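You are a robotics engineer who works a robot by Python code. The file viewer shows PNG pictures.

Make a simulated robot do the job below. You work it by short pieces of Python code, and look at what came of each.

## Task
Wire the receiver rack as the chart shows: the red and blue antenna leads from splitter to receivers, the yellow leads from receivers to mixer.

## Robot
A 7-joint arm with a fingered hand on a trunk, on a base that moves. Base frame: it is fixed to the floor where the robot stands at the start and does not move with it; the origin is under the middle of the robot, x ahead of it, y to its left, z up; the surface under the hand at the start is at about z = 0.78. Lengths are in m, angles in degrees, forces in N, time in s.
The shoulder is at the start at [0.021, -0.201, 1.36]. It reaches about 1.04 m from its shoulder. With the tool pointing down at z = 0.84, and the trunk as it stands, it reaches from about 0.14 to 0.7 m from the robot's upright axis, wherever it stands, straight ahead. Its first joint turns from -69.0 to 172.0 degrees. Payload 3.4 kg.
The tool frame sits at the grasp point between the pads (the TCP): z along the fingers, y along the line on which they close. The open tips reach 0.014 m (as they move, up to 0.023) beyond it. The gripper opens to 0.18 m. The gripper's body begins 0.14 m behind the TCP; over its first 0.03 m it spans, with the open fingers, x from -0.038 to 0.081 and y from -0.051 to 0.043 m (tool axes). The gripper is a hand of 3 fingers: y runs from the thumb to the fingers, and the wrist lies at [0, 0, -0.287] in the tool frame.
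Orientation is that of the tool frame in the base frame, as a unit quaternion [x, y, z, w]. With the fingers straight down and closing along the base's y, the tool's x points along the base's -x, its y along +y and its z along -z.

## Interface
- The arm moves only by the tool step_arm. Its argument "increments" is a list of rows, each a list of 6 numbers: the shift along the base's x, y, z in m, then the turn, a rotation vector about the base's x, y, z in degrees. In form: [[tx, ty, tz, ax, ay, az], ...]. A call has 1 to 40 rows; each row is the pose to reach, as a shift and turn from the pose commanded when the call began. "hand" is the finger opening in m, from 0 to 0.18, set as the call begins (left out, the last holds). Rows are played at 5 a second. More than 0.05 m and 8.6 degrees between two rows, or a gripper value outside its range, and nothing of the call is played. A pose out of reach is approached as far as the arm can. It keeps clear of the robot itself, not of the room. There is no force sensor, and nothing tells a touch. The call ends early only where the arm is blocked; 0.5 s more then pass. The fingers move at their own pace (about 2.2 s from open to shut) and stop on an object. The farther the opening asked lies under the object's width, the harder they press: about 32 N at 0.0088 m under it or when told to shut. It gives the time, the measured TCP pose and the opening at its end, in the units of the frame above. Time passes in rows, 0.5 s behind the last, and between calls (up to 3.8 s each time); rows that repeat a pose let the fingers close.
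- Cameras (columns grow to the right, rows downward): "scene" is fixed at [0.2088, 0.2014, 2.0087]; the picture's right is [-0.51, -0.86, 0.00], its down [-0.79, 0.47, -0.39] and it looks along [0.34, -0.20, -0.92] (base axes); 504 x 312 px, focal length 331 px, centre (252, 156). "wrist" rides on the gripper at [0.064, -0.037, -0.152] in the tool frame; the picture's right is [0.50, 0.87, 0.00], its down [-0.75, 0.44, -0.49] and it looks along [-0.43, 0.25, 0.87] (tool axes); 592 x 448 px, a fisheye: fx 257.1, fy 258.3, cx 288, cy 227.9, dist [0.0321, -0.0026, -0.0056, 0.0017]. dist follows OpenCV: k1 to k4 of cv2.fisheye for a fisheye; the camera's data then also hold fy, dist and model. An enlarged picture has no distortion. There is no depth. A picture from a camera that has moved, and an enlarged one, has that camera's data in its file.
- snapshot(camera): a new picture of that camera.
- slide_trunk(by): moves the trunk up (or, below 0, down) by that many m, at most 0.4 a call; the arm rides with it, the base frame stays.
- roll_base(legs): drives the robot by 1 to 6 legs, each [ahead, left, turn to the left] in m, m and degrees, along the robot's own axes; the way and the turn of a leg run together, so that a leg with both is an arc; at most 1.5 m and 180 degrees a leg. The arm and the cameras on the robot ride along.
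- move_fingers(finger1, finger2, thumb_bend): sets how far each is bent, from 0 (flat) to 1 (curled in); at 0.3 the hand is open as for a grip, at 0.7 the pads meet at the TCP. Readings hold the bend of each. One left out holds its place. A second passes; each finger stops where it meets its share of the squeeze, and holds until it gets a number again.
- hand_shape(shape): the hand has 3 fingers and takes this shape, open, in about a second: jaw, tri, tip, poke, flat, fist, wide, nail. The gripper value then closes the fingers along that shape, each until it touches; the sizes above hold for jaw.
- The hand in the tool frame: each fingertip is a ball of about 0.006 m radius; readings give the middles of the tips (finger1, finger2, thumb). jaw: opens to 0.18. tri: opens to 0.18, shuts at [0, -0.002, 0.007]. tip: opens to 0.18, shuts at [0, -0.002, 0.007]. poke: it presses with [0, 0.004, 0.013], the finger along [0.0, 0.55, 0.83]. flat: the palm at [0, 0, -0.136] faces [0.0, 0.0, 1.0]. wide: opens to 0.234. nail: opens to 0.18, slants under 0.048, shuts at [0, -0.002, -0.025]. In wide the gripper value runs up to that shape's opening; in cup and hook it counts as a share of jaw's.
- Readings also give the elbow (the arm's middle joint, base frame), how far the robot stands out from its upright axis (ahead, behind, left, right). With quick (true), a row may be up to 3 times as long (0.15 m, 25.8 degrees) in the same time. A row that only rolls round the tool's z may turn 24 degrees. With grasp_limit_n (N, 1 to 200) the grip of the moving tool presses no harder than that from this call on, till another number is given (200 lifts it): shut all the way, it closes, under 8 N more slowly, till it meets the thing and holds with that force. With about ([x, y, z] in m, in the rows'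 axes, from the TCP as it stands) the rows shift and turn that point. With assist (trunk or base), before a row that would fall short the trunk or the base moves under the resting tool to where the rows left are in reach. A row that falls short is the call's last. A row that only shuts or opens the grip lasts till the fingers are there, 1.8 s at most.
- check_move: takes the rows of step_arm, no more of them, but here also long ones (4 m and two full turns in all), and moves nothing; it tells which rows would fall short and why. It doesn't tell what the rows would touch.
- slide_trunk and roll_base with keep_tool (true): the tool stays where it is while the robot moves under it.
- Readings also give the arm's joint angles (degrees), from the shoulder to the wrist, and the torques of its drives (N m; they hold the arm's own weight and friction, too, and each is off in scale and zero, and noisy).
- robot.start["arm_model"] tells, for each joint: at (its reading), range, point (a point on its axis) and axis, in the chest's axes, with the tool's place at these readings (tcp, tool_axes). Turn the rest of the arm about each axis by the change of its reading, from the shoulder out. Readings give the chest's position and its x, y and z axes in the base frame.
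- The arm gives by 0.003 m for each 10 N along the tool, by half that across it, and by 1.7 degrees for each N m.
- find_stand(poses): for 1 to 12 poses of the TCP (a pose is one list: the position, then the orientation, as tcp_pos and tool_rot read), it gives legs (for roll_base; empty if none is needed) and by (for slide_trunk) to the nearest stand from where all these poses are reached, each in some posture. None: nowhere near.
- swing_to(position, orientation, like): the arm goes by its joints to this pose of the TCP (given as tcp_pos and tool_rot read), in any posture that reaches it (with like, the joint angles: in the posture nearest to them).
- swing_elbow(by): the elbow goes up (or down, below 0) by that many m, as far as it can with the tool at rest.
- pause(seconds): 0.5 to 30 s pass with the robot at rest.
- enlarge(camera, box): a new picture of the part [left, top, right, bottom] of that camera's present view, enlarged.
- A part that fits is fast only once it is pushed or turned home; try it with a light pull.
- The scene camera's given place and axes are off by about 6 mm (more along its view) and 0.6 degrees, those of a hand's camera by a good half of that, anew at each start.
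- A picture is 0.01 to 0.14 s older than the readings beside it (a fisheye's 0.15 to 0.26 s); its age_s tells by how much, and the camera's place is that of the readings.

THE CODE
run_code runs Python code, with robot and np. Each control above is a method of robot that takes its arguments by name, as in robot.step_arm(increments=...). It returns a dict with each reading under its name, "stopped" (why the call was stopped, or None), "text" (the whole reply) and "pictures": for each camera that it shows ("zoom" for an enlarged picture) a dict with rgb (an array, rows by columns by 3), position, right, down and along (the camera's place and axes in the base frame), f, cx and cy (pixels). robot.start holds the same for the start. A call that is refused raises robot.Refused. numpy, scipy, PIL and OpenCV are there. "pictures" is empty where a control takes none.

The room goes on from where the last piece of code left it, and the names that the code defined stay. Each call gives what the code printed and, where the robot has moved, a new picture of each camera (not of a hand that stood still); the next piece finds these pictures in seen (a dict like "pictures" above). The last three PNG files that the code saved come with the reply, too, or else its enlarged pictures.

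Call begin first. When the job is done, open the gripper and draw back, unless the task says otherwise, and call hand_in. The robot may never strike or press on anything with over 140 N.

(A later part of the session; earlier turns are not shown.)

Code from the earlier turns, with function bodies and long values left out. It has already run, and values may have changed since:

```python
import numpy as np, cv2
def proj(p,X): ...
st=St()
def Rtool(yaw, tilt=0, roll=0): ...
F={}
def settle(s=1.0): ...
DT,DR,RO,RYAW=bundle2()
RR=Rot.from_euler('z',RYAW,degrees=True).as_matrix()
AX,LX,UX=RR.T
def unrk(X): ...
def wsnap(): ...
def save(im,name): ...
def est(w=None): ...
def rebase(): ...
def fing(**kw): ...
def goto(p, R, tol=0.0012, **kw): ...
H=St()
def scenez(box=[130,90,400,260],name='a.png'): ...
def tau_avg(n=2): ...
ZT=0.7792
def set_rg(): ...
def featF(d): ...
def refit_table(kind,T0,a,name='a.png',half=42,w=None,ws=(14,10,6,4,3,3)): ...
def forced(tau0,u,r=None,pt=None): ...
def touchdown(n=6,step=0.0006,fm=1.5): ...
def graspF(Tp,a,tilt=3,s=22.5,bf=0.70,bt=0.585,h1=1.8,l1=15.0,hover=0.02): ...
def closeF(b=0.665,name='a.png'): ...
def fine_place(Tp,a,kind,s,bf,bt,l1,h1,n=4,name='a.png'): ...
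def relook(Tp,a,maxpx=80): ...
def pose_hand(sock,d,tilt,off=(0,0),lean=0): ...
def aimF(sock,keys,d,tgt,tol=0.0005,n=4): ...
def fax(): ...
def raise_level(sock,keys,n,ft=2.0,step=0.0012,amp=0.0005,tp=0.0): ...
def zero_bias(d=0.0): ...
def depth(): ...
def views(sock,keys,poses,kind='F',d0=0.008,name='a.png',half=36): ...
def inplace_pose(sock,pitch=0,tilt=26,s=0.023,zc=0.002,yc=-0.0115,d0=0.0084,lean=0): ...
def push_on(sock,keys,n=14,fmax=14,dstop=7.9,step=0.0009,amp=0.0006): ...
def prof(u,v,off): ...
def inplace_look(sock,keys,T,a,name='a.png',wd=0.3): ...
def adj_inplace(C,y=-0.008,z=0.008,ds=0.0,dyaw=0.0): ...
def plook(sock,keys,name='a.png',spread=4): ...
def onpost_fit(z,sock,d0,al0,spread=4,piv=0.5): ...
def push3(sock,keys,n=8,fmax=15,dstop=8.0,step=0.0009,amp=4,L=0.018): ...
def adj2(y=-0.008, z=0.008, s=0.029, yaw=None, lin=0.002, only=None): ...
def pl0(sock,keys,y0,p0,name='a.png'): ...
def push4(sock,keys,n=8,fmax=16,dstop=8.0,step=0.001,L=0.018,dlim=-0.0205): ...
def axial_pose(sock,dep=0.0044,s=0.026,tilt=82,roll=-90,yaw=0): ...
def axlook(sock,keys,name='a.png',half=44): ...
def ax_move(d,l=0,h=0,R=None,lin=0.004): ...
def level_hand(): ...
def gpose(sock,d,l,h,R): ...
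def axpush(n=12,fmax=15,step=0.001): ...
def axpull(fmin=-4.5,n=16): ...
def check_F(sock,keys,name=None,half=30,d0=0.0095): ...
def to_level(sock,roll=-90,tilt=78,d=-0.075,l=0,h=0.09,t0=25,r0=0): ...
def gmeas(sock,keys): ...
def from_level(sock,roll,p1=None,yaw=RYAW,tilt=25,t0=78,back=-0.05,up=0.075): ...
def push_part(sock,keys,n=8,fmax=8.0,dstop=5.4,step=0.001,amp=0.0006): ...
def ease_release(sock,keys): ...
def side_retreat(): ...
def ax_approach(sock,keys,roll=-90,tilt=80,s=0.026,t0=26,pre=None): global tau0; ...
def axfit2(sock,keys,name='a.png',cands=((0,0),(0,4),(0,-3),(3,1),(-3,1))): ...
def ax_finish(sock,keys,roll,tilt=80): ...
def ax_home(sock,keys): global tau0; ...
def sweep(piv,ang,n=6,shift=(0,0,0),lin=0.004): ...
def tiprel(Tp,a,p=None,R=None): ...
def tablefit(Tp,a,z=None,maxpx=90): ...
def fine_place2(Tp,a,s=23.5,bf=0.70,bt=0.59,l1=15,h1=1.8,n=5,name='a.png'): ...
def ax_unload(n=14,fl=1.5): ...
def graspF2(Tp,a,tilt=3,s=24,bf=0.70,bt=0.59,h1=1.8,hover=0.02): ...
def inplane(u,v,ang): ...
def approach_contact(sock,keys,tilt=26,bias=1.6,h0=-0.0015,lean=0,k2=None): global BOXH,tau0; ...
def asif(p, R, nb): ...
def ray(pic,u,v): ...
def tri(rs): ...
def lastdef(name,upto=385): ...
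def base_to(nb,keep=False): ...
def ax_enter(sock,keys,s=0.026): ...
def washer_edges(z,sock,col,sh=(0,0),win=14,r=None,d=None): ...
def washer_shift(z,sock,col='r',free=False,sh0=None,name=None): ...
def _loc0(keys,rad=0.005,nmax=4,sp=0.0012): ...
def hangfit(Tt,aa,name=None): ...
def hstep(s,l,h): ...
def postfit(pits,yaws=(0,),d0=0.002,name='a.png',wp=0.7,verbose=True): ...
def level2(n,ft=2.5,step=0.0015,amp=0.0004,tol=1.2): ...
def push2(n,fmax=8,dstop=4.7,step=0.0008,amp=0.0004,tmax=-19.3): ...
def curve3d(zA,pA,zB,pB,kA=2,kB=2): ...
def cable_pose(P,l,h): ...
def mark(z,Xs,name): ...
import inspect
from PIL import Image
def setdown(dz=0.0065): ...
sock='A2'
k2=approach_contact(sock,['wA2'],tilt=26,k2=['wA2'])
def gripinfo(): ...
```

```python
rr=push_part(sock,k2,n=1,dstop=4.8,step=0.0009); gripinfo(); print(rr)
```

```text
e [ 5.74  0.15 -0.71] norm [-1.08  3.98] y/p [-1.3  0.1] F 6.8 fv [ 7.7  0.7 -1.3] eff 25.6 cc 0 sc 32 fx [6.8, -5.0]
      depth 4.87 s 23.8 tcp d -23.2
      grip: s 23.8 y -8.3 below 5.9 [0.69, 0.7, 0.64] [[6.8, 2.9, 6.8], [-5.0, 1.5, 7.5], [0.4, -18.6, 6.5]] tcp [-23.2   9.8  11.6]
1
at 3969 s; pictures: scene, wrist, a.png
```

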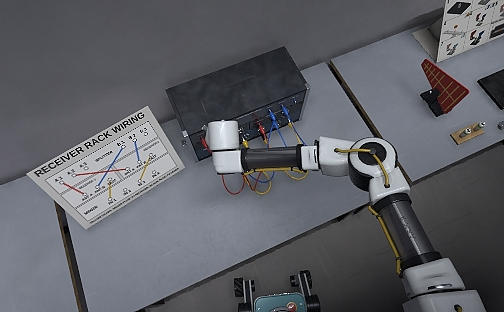

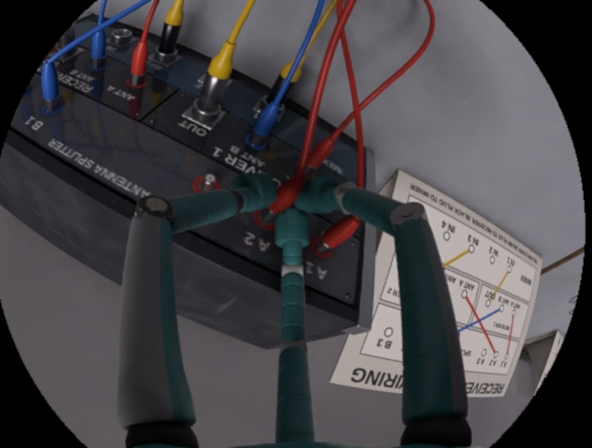

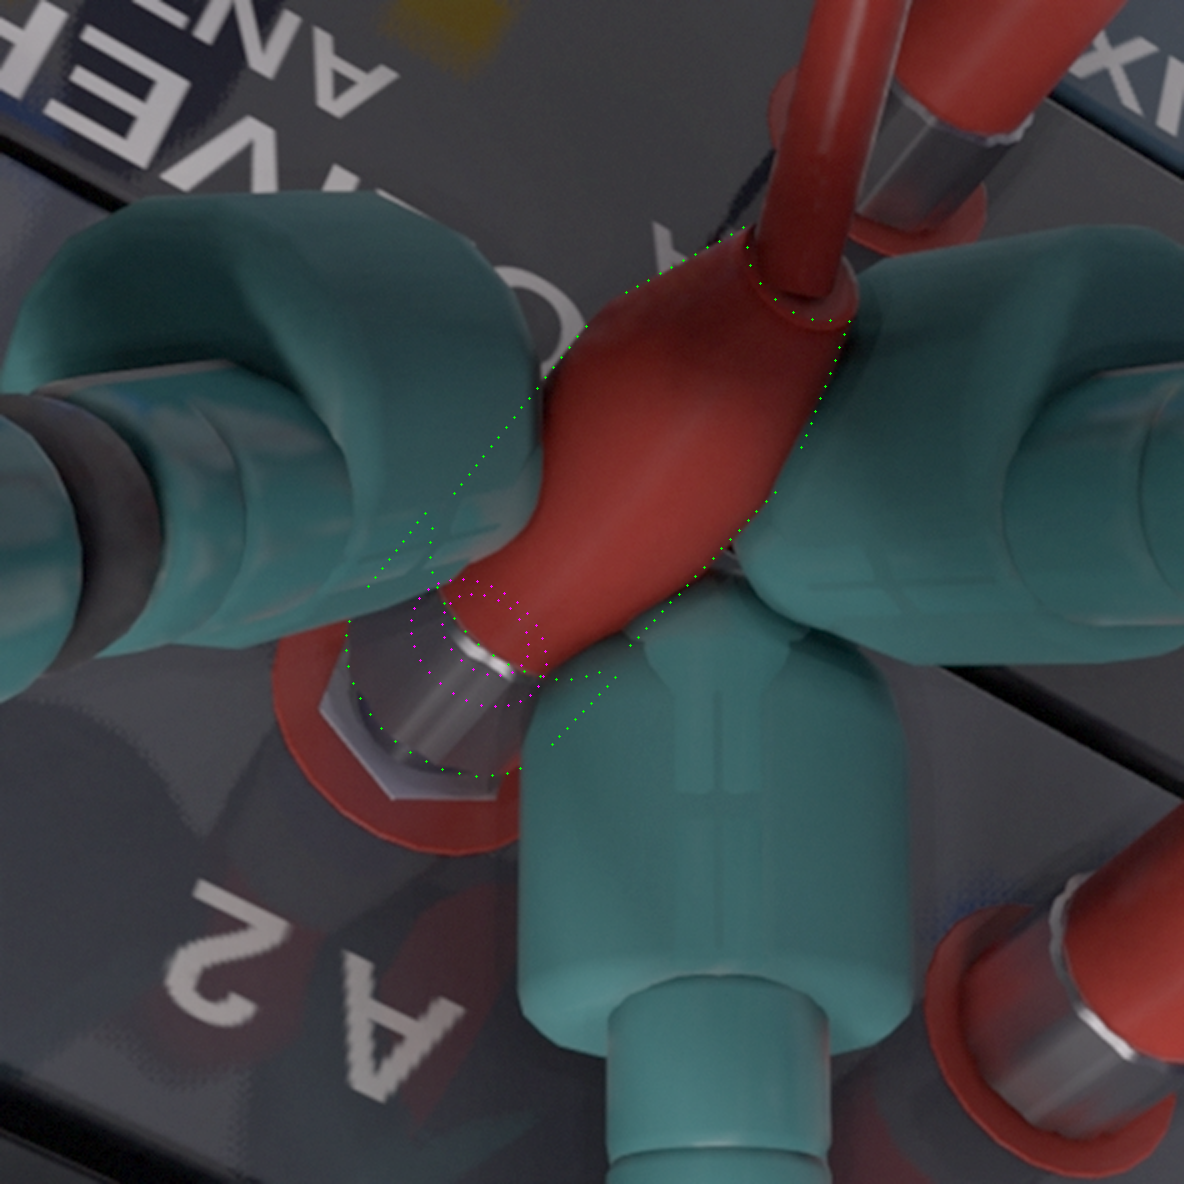

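```python
ease_release(sock,k2)
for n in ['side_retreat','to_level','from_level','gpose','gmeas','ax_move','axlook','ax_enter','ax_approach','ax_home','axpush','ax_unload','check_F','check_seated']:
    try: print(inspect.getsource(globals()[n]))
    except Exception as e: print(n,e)
```

```text
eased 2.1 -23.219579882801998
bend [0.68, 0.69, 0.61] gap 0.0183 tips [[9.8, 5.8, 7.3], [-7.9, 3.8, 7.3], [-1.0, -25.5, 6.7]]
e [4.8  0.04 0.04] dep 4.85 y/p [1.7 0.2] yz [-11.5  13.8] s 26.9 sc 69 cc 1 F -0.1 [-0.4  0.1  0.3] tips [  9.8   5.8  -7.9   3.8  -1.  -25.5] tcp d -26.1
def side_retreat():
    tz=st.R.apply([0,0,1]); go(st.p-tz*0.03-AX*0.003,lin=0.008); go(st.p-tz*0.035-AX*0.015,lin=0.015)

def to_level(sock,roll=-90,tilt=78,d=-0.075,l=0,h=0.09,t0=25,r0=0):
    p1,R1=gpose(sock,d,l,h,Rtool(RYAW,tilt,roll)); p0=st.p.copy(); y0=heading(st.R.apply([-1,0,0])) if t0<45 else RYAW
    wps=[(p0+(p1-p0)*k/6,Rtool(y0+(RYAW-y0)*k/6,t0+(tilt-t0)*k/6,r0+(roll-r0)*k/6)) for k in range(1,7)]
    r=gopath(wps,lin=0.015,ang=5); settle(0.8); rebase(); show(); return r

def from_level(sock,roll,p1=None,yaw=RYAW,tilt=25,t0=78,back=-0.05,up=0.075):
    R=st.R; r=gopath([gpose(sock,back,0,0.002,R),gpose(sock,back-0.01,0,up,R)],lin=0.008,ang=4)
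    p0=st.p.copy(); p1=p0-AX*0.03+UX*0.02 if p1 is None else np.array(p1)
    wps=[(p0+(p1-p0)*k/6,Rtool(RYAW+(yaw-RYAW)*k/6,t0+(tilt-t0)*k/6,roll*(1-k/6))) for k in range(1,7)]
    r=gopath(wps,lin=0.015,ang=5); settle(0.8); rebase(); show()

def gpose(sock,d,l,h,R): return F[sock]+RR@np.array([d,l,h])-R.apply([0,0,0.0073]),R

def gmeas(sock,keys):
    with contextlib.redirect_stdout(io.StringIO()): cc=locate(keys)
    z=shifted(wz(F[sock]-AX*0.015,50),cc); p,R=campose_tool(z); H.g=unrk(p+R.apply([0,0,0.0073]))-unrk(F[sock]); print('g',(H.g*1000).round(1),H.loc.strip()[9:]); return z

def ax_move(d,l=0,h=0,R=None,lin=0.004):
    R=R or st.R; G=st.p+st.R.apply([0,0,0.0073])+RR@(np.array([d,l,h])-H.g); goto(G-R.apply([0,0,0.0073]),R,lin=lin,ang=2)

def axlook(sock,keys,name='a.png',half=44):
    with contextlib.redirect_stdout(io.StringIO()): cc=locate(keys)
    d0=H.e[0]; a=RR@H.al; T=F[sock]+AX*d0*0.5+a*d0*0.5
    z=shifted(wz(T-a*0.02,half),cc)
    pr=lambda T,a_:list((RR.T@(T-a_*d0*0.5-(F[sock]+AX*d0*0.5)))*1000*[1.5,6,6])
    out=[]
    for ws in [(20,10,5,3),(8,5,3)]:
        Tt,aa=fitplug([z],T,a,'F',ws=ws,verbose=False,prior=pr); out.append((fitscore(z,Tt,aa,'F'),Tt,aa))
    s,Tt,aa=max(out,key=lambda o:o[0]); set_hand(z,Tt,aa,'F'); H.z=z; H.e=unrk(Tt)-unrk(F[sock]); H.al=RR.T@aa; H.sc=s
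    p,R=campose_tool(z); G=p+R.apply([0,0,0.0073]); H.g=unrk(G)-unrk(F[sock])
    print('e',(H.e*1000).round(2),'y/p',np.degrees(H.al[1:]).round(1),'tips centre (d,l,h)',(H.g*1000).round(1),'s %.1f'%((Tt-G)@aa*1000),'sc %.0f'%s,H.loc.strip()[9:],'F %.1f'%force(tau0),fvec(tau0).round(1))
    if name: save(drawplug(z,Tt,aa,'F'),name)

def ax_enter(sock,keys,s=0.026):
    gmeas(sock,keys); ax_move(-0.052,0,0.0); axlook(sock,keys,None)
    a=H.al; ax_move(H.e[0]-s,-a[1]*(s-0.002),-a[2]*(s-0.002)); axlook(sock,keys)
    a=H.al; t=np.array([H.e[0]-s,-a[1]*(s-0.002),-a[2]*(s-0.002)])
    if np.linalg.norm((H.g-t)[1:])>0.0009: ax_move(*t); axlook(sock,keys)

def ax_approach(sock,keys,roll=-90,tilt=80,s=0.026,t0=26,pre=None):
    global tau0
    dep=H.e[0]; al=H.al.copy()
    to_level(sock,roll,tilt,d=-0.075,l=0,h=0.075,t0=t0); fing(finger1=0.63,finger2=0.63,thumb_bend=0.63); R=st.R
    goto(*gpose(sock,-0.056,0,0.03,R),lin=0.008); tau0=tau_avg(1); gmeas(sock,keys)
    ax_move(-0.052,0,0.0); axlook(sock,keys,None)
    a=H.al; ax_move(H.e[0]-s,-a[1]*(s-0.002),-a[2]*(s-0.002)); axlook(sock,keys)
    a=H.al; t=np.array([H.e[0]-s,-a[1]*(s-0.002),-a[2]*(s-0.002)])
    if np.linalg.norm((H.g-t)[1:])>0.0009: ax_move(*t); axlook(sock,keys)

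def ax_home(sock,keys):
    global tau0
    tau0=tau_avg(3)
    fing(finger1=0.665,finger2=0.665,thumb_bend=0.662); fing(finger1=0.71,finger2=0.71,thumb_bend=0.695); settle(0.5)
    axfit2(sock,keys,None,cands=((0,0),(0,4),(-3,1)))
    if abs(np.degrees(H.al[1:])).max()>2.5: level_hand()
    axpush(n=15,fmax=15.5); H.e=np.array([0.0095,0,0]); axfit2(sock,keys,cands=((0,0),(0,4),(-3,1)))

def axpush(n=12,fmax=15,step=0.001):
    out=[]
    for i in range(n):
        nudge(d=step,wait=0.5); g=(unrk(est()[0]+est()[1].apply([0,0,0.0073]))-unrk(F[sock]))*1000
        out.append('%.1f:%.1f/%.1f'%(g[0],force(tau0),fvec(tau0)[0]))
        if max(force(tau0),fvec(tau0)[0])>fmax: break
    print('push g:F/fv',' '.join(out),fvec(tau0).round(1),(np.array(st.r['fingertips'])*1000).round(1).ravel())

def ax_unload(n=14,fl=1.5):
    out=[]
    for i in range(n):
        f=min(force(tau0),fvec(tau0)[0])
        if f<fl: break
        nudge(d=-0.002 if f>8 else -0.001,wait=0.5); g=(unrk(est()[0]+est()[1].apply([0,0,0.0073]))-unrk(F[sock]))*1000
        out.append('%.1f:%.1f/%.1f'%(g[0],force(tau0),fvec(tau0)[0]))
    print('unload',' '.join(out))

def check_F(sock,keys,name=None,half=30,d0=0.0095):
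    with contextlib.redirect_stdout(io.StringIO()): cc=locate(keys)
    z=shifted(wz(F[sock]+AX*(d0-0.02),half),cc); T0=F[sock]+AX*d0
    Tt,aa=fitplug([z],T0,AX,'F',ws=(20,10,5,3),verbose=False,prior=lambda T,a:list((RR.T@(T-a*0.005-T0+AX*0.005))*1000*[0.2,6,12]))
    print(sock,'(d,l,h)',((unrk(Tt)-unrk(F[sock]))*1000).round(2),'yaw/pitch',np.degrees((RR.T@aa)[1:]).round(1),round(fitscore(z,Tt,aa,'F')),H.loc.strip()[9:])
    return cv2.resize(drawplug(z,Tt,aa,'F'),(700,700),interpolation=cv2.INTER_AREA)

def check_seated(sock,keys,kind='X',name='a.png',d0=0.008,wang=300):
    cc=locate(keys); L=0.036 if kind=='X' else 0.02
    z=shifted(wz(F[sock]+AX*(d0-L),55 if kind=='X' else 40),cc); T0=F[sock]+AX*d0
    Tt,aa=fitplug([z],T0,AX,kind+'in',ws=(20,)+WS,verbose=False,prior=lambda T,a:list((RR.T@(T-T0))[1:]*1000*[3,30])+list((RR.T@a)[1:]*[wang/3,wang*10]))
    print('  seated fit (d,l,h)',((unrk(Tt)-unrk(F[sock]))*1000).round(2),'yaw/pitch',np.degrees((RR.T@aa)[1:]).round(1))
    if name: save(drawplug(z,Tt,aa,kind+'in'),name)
at 3975 s; pictures: scene, wrist, a.png
```

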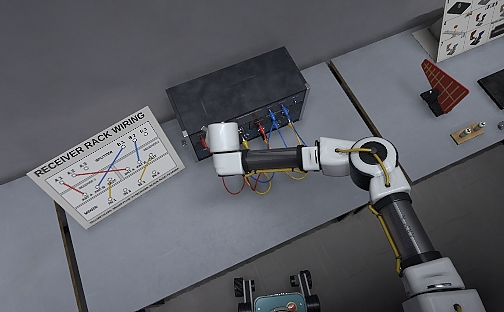

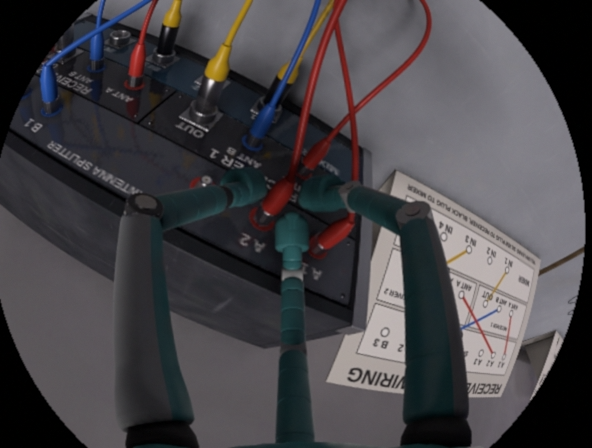

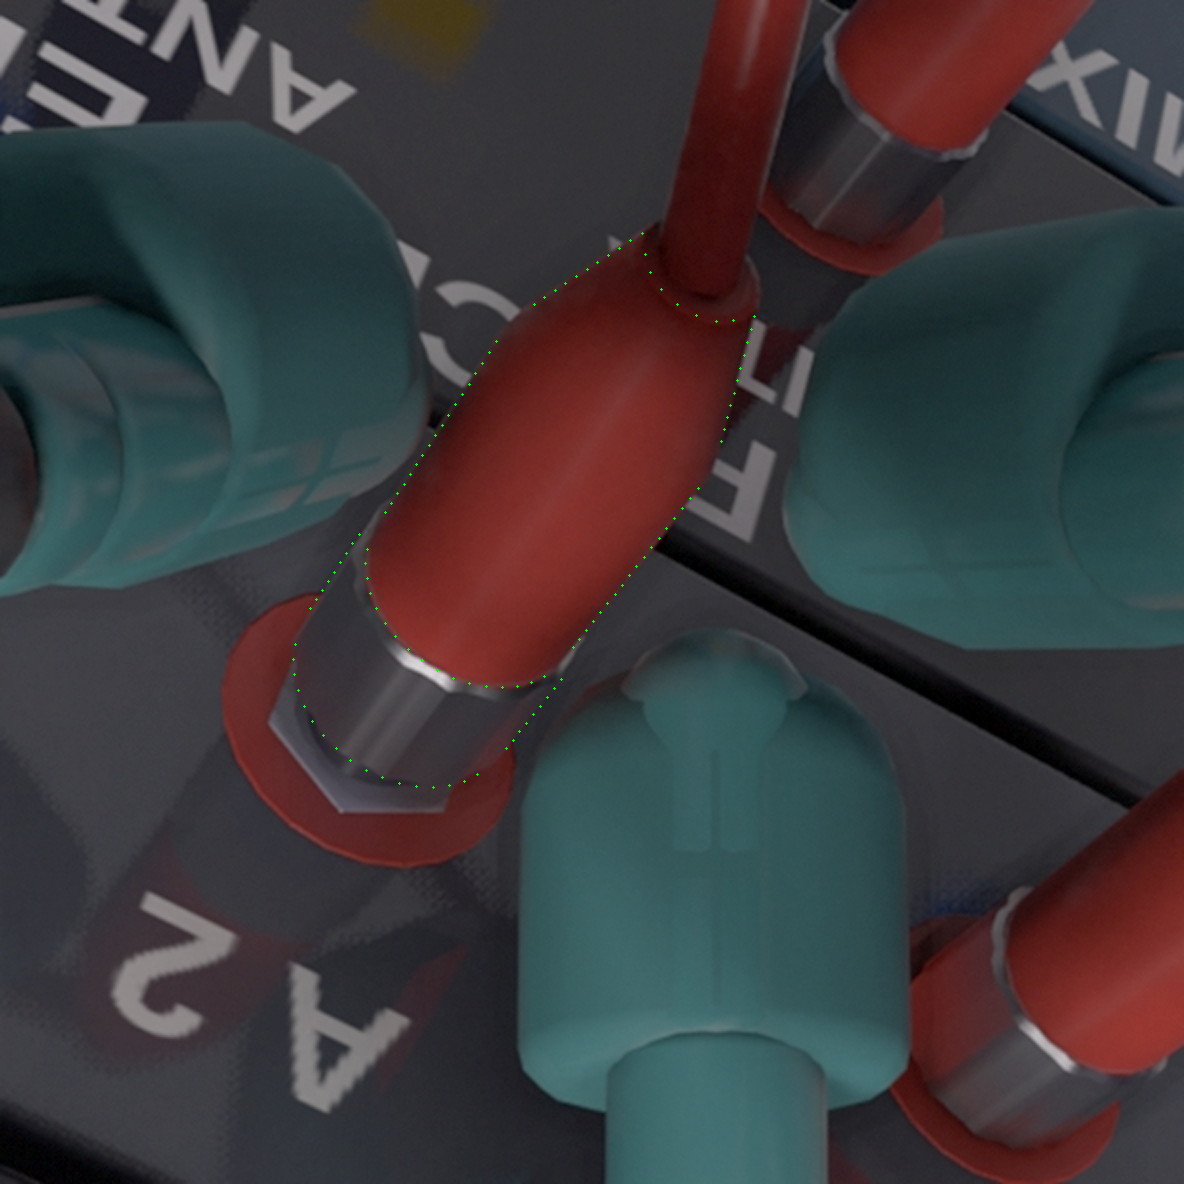

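```python
side_retreat(); settle(0.5)
w1=wsnap(); save(np.array(Image.fromarray(w1['rgb']).resize((1184,896),Image.LANCZOS)),'b.png')
to_level(sock,-120,80,d=-0.075,l=0,h=0.075,t0=26)
w2=wsnap(); save(np.array(Image.fromarray(w2['rgb']).resize((1184,896),Image.LANCZOS)),'a.png')
z=scenez([190,105,310,215],'c.png')
```

```text
t 3985.4 pos [0.6437 0.0567 1.0374] dp [-0.1277  0.866  -0.0504] drot [-0.09  0.03 -0.02] gap 0.0182 stop None 
  q [70.8, 10.0, -127.4, 96.2, -24.1, -79.8, -85.5] tau [18.53, -1.28, 6.27, 2.49, -0.79, -0.41, 0.09]
at 3985 s; pictures: scene, wrist, b.png, a.png, c.png
```

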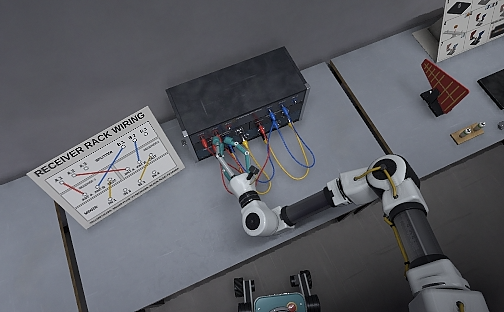

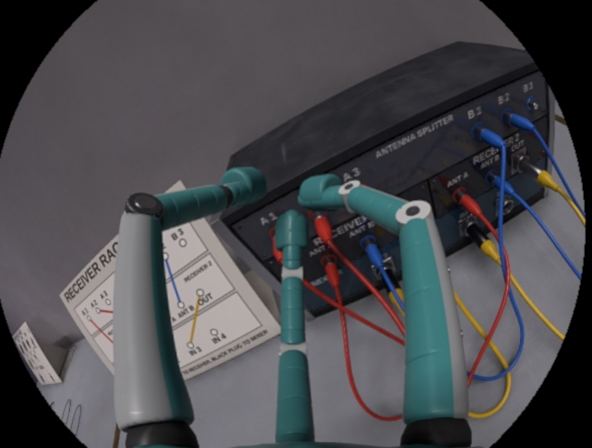

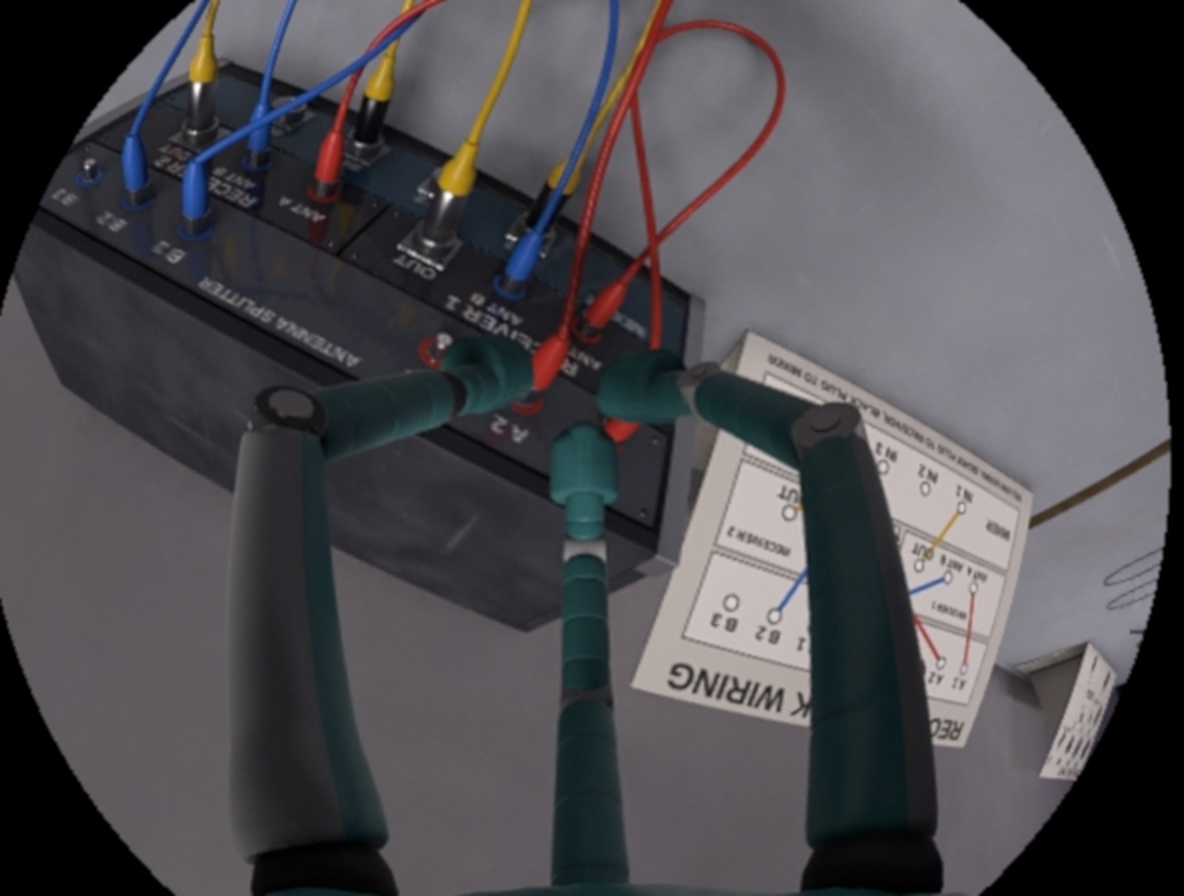

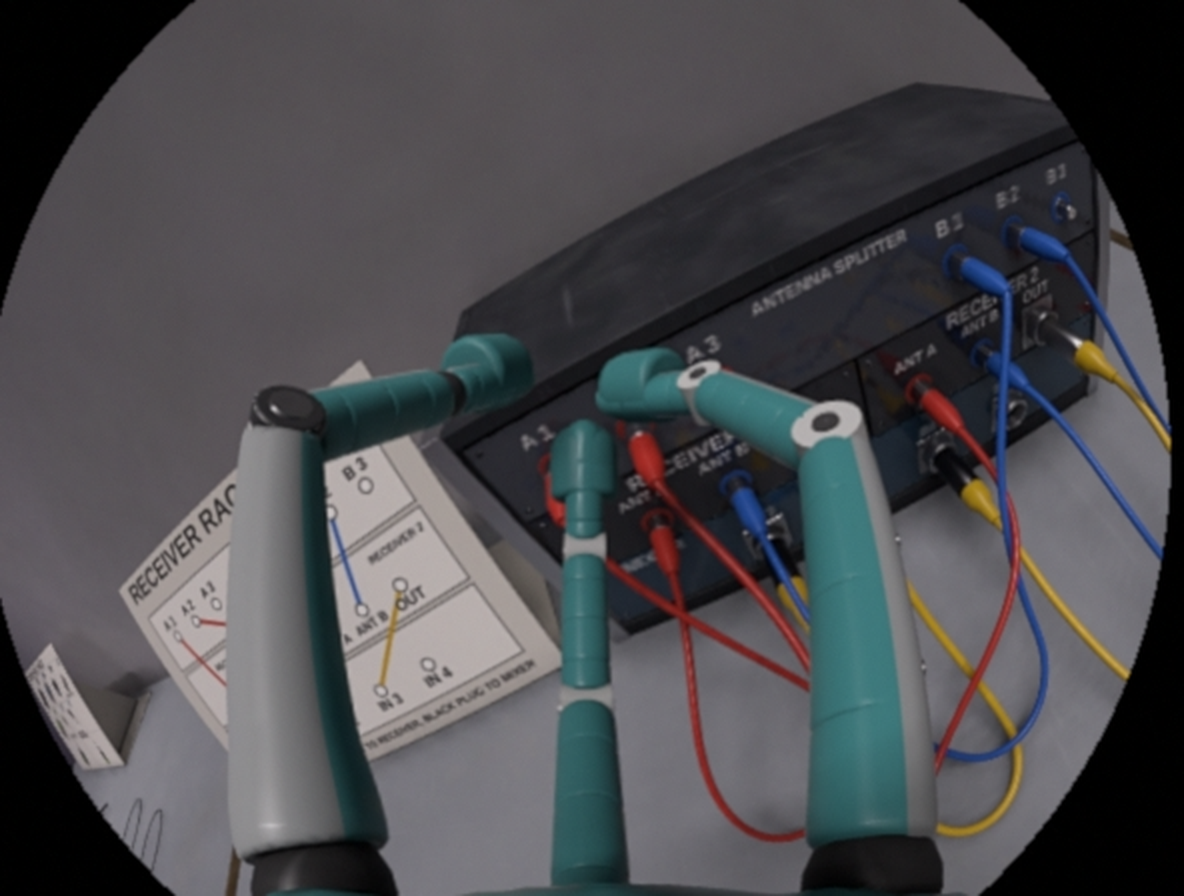

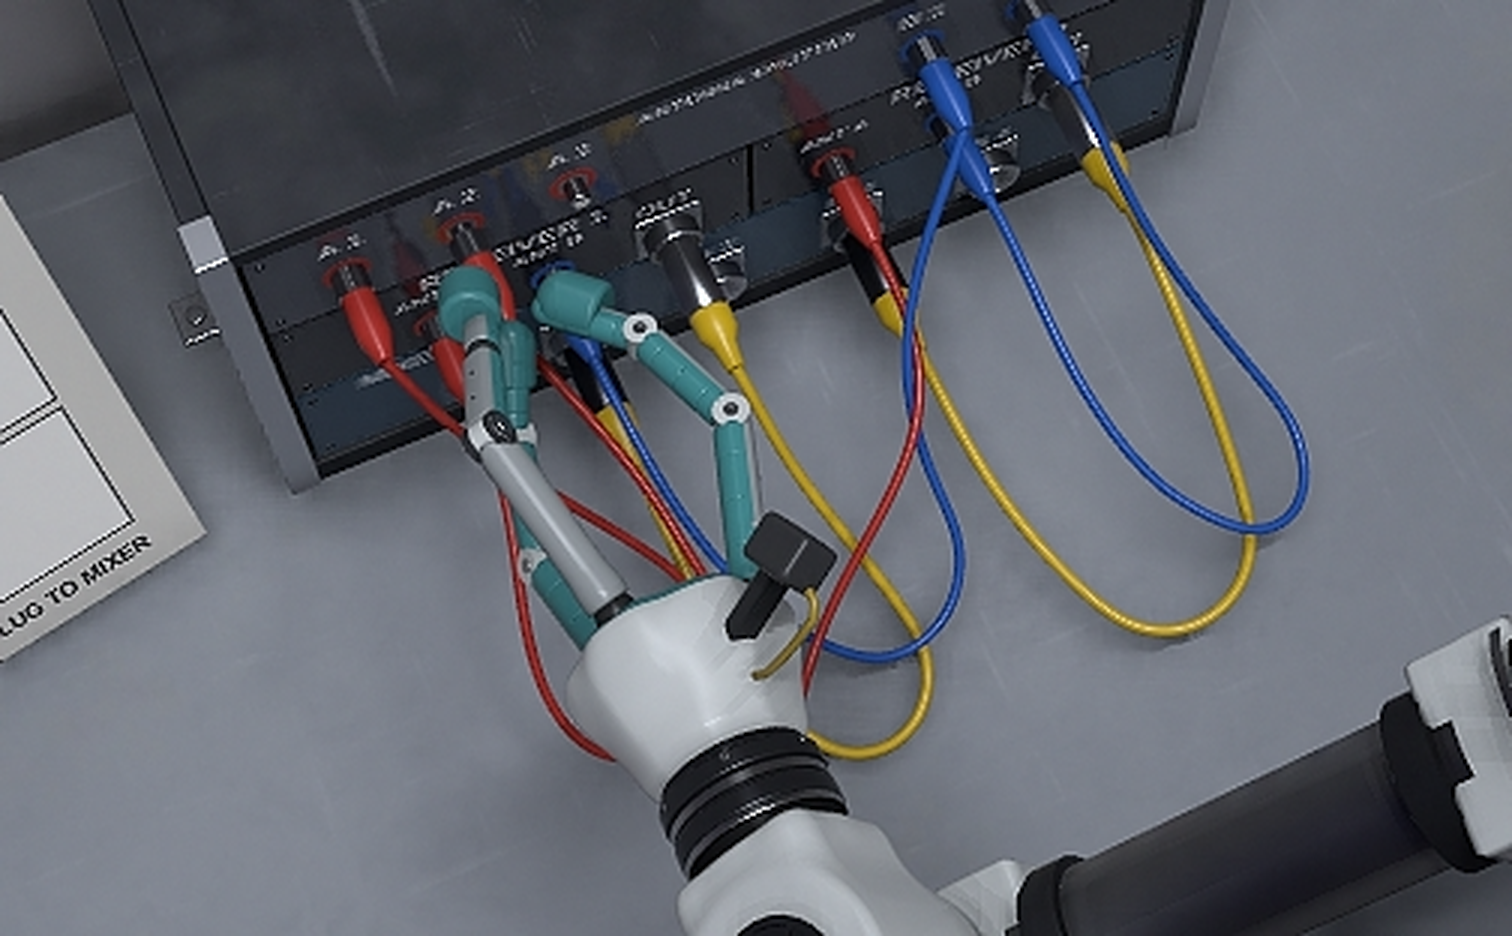

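```python
cA2=curve3d(w2,[(658,485),(700,530),(750,585),(790,640),(808,665)],w1,[(565,338),(575,280),(590,210),(610,140),(640,60),(665,0)])
cA1=curve3d(w2,[(608,563),(660,600),(720,640),(770,668),(808,688)],w1,[(650,430),(657,350),(657,290),(652,230),(642,150),(634,100)])
def torel(c): return np.array([np.r_[(unrk(np.array([x,y,h+ZT]))-unrk(F['A2']))*1000,r*1000] for x,y,h,r in c]).round(1)
print(torel(cA2)); print(torel(cA1))
# finger chains in the tool frame (approx) at bend 0.63
for roll in (-90,-105,-120,-135):
    R=Rtool(RYAW,80,roll); print(roll)
    for nm,dv in (('f1',[0.866,0.5,0]),('f2',[-0.866,0.5,0]),('th',[0,-1,0])):
        dv=np.array(dv); print('  ',nm,[ (RR.T@R.apply(dv*r+np.array([0,0,z-0.0073]))*1000+np.array([-21,0,0])).round(0).tolist() for r,z in ((0.022,0.007),(0.04,-0.025),(0.062,-0.07),(0.035,-0.135))])
```

```text
[[ -86.1  -10.1   45.     0. ]
 [ -96.7  -16.1   26.9    0. ]
 [-126.5  -25.2   27.7    0. ]
 [-128.7  -29.1  -13.9    0. ]
 [-147.4  -31.9    1.9    0. ]]
[[ -73.2   28.4    5.2    0. ]
 [ -84.6   16.4  -18.3    0. ]
 [ -89.9    3.6  -62.1    0.1]
 [-104.6  -12.9  -83.3    0.1]
 [-119.   -26.9  -92.7    0.1]]
-90
   f1 [[-23.0, -19.0, -11.0], [-56.0, -35.0, -14.0], [-103.0, -54.0, -17.0], [-164.0, -30.0, 7.0]]
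   f2 [[-23.0, 19.0, -11.0], [-56.0, 35.0, -14.0], [-103.0, 54.0, -17.0], [-164.0, 30.0, 7.0]]
   th [[-17.0, -0.0, 22.0], [-46.0, -0.0, 45.0], [-86.0, -0.0, 74.0], [-155.0, -0.0, 59.0]]
-105
   f1 [[-22.0, -21.0, -6.0], [-55.0, -39.0, -5.0], [-100.0, -60.0, -2.0], [-163.0, -34.0, 16.0]]
   f2 [[-24.0, 16.0, -15.0], [-58.0, 28.0, -22.0], [-105.0, 44.0, -30.0], [-165.0, 25.0, 0.0]]
   th [[-18.0, 6.0, 21.0], [-46.0, 10.0, 44.0], [-87.0, 16.0, 72.0], [-155.0, 9.0, 58.0]]
-120
   f1 [[-21.0, -22.0, 0.0], [-53.0, -40.0, 6.0], [-97.0, -62.0, 13.0], [-161.0, -35.0, 25.0]]
   f2 [[-25.0, 11.0, -19.0], [-59.0, 20.0, -29.0], [-106.0, 31.0, -39.0], [-166.0, 17.0, -5.0]]
   th [[-18.0, 11.0, 19.0], [-47.0, 20.0, 40.0], [-88.0, 31.0, 66.0], [-156.0, 18.0, 55.0]]
-135
   f1 [[-20.0, -21.0, 6.0], [-51.0, -39.0, 16.0], [-94.0, -60.0, 29.0], [-160.0, -34.0, 34.0]]
   f2 [[-25.0, 6.0, -21.0], [-60.0, 10.0, -32.0], [-108.0, 16.0, -46.0], [-167.0, 9.0, -9.0]]
   th [[-19.0, 16.0, 15.0], [-48.0, 28.0, 33.0], [-90.0, 44.0, 57.0], [-157.0, 25.0, 49.0]]
at 3985 s; pictures: none, as the robot has not moved
```

```python
sA2=[(505,320),(545,368),(600,425),(650,490),(700,575),(730,630)]; sA1=[(385,362),(430,405),(460,432),(565,495),(620,535),(680,575),(720,610)]
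print(torel(curve3d(w2,[(658,485),(700,530),(750,585),(790,640),(808,665)],z,sA2,2,3)))
print(torel(curve3d(w1,[(565,338),(575,280),(590,210),(610,140),(640,60)],z,sA2,2,3)))
print(torel(curve3d(w2,[(608,563),(660,600),(720,640),(770,668),(808,688)],z,sA1,2,3)))
print(torel(curve3d(w1,[(657,350),(657,290),(652,230),(642,150),(634,100)],z,sA1,2,3)))
print(np.array(proj(z,F['A2']-AX*0.039))*3, np.array(proj(z,F['A1']-AX*0.034))*3, np.array(proj(z,F['A3']))*3)
```

```text
[[-115.8  -15.5   72.     0. ]
 [-127.4  -20.6   62.     0. ]
 [-138.6  -26.3   46.     0. ]
 [-149.6  -30.3   29.1    0.3]
 [-154.8  -32.2   20.     0.3]]
[[ -95.5  -10.4   66.3    0.1]
 [-111.2  -16.7   61.5    0.1]
 [-124.1  -22.9   47.1    0.1]
 [-141.6  -28.3   38.9    0.3]
 [-160.2  -33.9   12.6    0.1]]
[[ -77.6   26.5   10.1    0. ]
 [-106.8    8.    12.4    0. ]
 [-124.7   -6.7    0.2    0. ]
 [-130.6  -17.8  -25.6    0. ]
 [-135.7  -28.   -48.1    0.2]]
[[ -72.3   30.7   17.2    0.1]
 [ -88.    18.     4.8    0.2]
 [-106.     3.2   -2.     0.3]
 [-119.4  -14.7  -35.     0.2]
 [-128.8  -28.3  -61.3    0.2]]
[491.5429 340.5677] [373.2709 376.3549] [567.2631 218.6172]
at 3985 s; pictures: none, as the robot has not moved
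```

```python
pL=st.p.copy(); RL=st.R
fing(finger1=0.63,finger2=0.63,thumb_bend=0.63)
goto(pL-LX*0.10+UX*0.01,RL,lin=0.015)
w3=wsnap(); save(np.array(Image.fromarray(w3['rgb']).resize((1184,896),Image.LANCZOS)),'a.png')
```

```text
bend [0.63, 0.63, 0.62] gap 0.0236 tips [[19.1, 10.8, 7.1], [-19.4, 11.6, 7.5], [1.0, -21.8, 7.4]]
at 3989 s; pictures: scene, wrist, a.png
```

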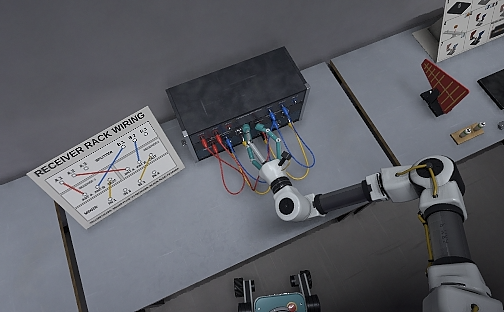

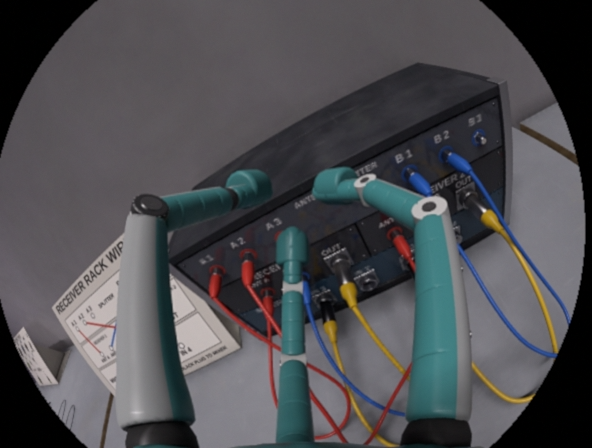

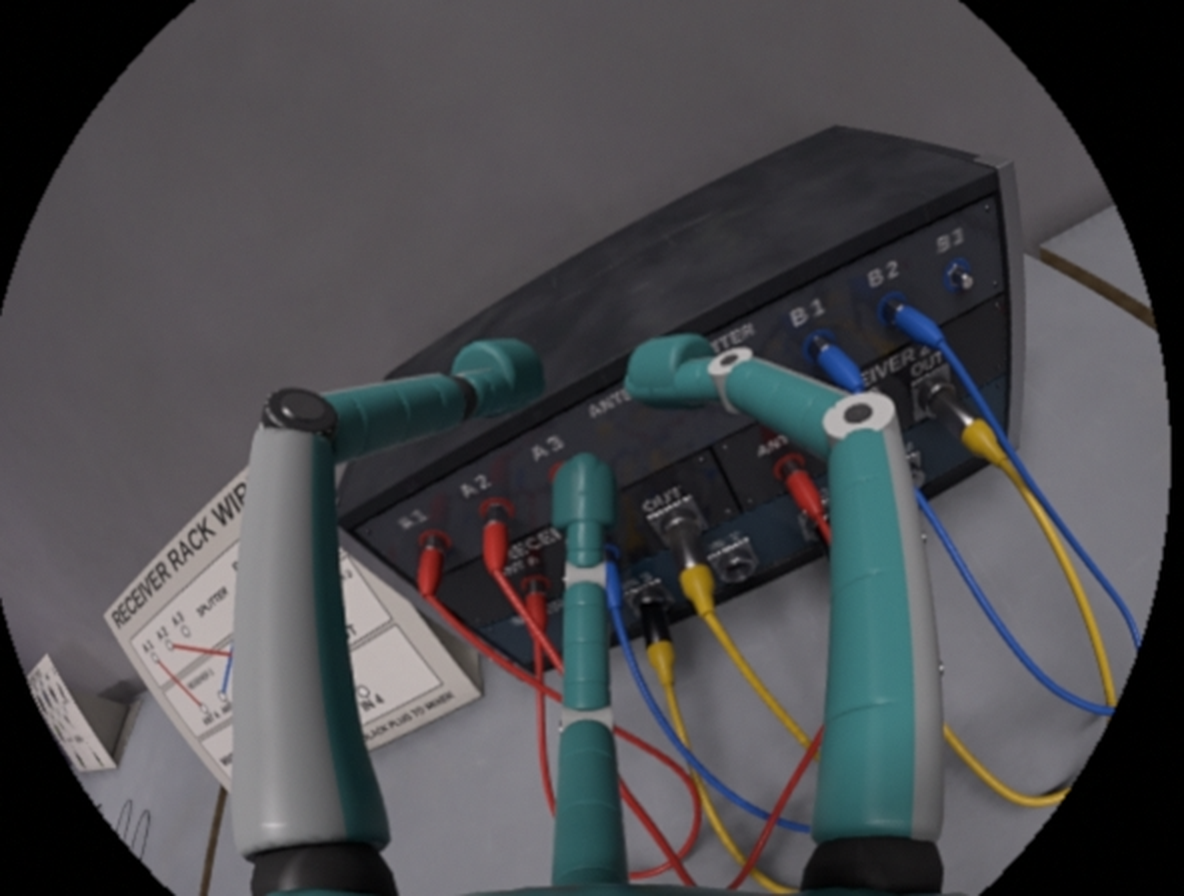

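```python
tA2=[(495,568),(520,605),(560,668),(625,790),(660,845),(690,885)]; tA1=[(428,596),(470,637),(520,675),(560,697),(620,732),(670,760),(695,790)]
print(torel(curve3d(w2,[(658,485),(700,530),(750,585),(790,640),(808,665)],w3,tA2)))
print(torel(curve3d(w1,[(565,338),(575,280),(590,210),(610,140),(640,60)],w3,tA2)))
print(torel(curve3d(w2,[(608,563),(660,600),(720,640),(770,668),(808,688)],w3,tA1)))
print(torel(curve3d(w1,[(657,350),(657,290),(652,230),(642,150),(634,100)],w3,tA1)))
```

```text
[[ -37.1   -1.3    0.3    0. ]
 [ -62.4  -11.1  -12.     0.2]
 [ -92.3  -22.   -23.5    0.4]
 [-118.3  -28.6  -33.7    0.6]
 [-130.3  -31.5  -38.5    0.1]]
[[ -33.8    1.6   -5.5    0.1]
 [ -58.9   -8.8  -13.9    0.3]
 [ -87.2  -19.3  -25.2    0. ]
 [-116.   -28.   -32.2    0.6]
 [-149.1  -35.4  -47.6    0.3]]
[[ -48.6   39.1  -21.9    0.1]
 [ -66.6   23.2  -42.8    0.3]
 [ -80.     6.6  -80.2    0.1]
 [ -96.9  -11.6  -99.5    0.3]
 [-110.3  -26.2 -115.5    0.1]]
[[ -40.5   46.5  -25.2    0.2]
 [ -57.7   32.   -46.3    0.2]
 [ -72.2   15.9  -72.5    0. ]
 [ -94.8   -9.7 -107.1    0.1]
 [-112.   -28.3 -126.3    0.1]]
at 3989 s; pictures: none, as the robot has not moved
```

```python
keys=['A3','wA2']
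goto(pL,RL,lin=0.015); rebase()
goto(*gpose(sock,-0.058,0.003,0.032,st.R),lin=0.008); tau0=tau_avg(1); z_=gmeas(sock,keys); print(H.loc)
ax_move(-0.053,0.003,0.012); z_=gmeas(sock,keys)
w=wsnap(); save(np.array(Image.fromarray(w['rgb']).resize((1184,896),Image.LANCZOS)),'b.png'); save(z_['rgb'],'a.png')
```

```text
g [-58.4   2.5  31.4] (d,l,h) [-1.61 -0.26 -0.39] {'A3': 0.09, 'wA2': 0.09}
  cam corr (d,l,h) [-1.61 -0.26 -0.39] {'A3': 0.09, 'wA2': 0.09}

g [-51.8   3.1  11.3] (d,l,h) [-0.91  0.56 -1.08] {'A3': 0.02, 'wA2': 0.03}
at 3997 s; pictures: scene, wrist, b.png, a.png
```

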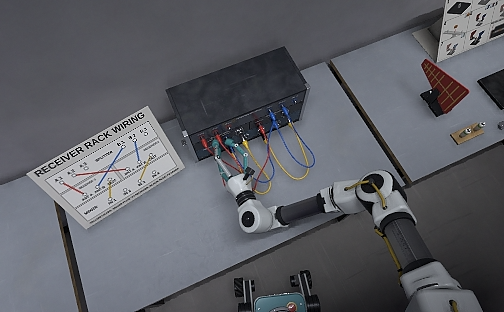

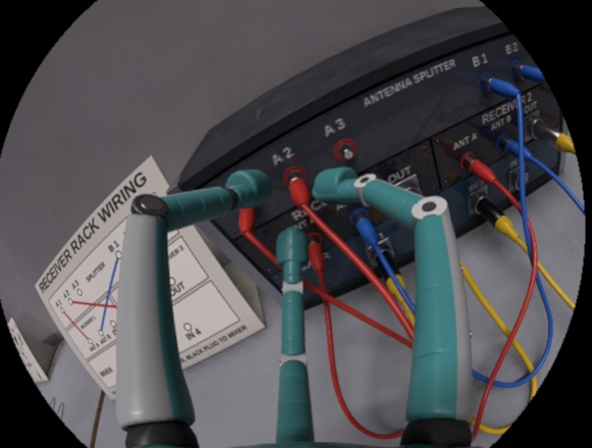

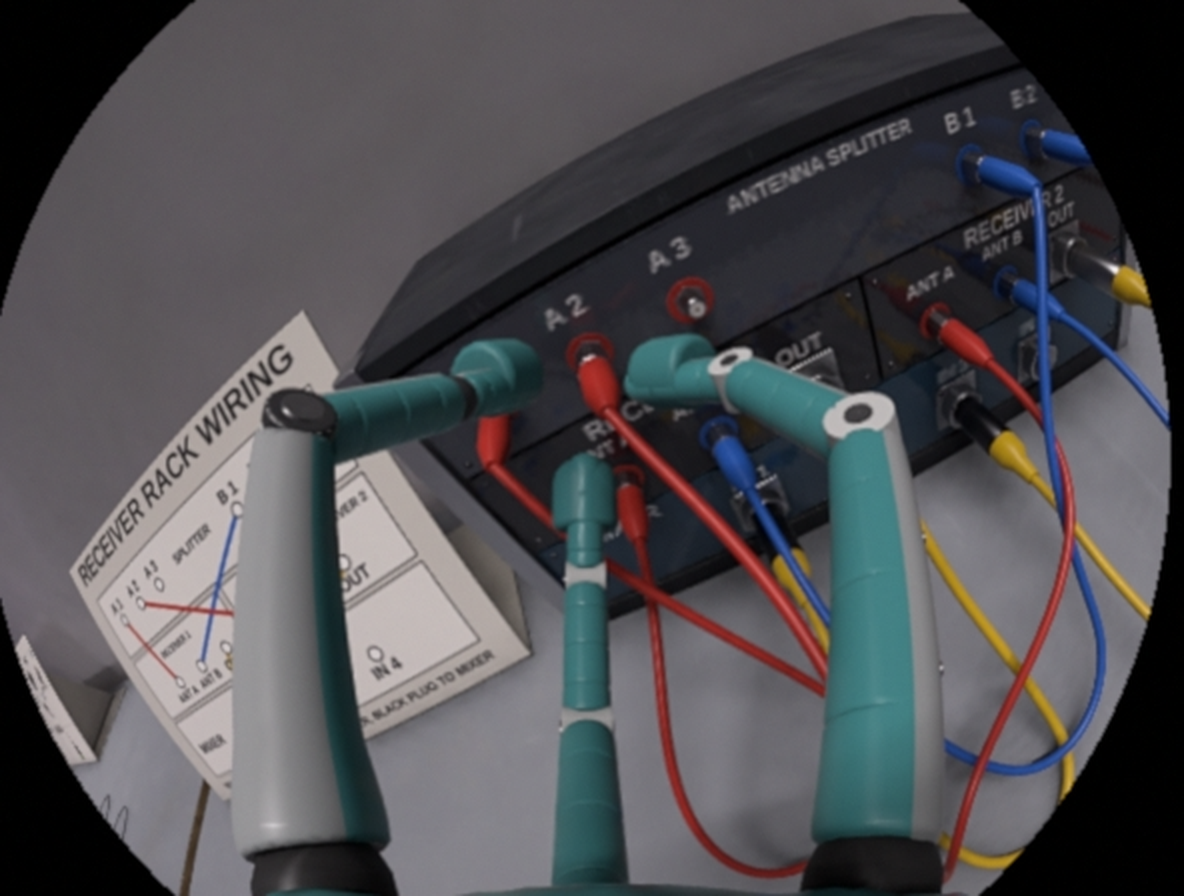

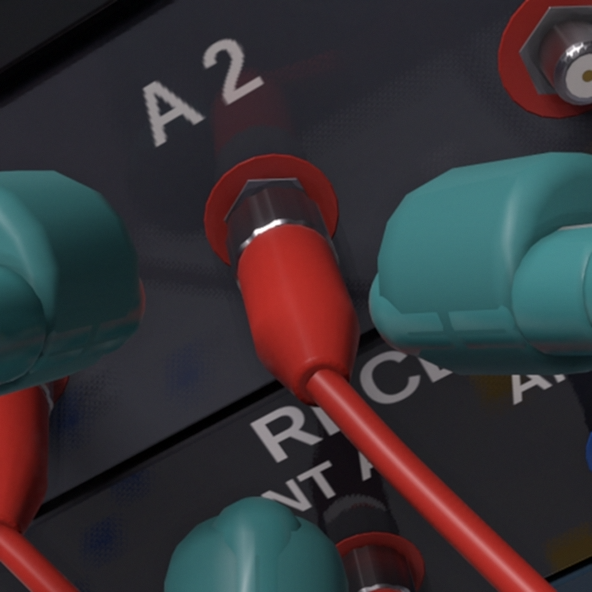

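```python
print(H.e,H.al)
ax_enter(sock,keys)
```

```text
[0.0048 0.     0.    ] [0.9995 0.0305 0.0042]
g [-51.8   3.1  11.3] (d,l,h) [-0.91  0.56 -1.08] {'A3': 0.02, 'wA2': 0.03}
e [4.87 0.1  0.16] y/p [1.6 0.5] tips centre (d,l,h) [-52.2  -0.1   0.6] s 57.1 sc 89 (d,l,h) [-0.38 -0.46 -1.9 ] {'A3': 0.03, 'wA2': 0.04} F -0.5 [-0.9 -0.1  0.2]
e [4.9  0.09 0.19] y/p [1.7 0.6] tips centre (d,l,h) [-22.4  -1.1  -1.1] s 27.3 sc 68 (d,l,h) [-0.26 -0.55 -1.45] {'A3': 0.05, 'wA2': 0.04} F 1.2 [ 0.8 -0.1 -0.1]
e [4.97 0.02 0.14] y/p [1.6 0.6] tips centre (d,l,h) [-20.6  -0.6  -0.2] s 25.5 sc 68 (d,l,h) [-0.55 -0.26 -1.01] {'A3': 0.02, 'wA2': 0.0} F 1.1 [ 0.7 -0.1  0. ]
at 4004 s; pictures: scene, wrist, a.png
```

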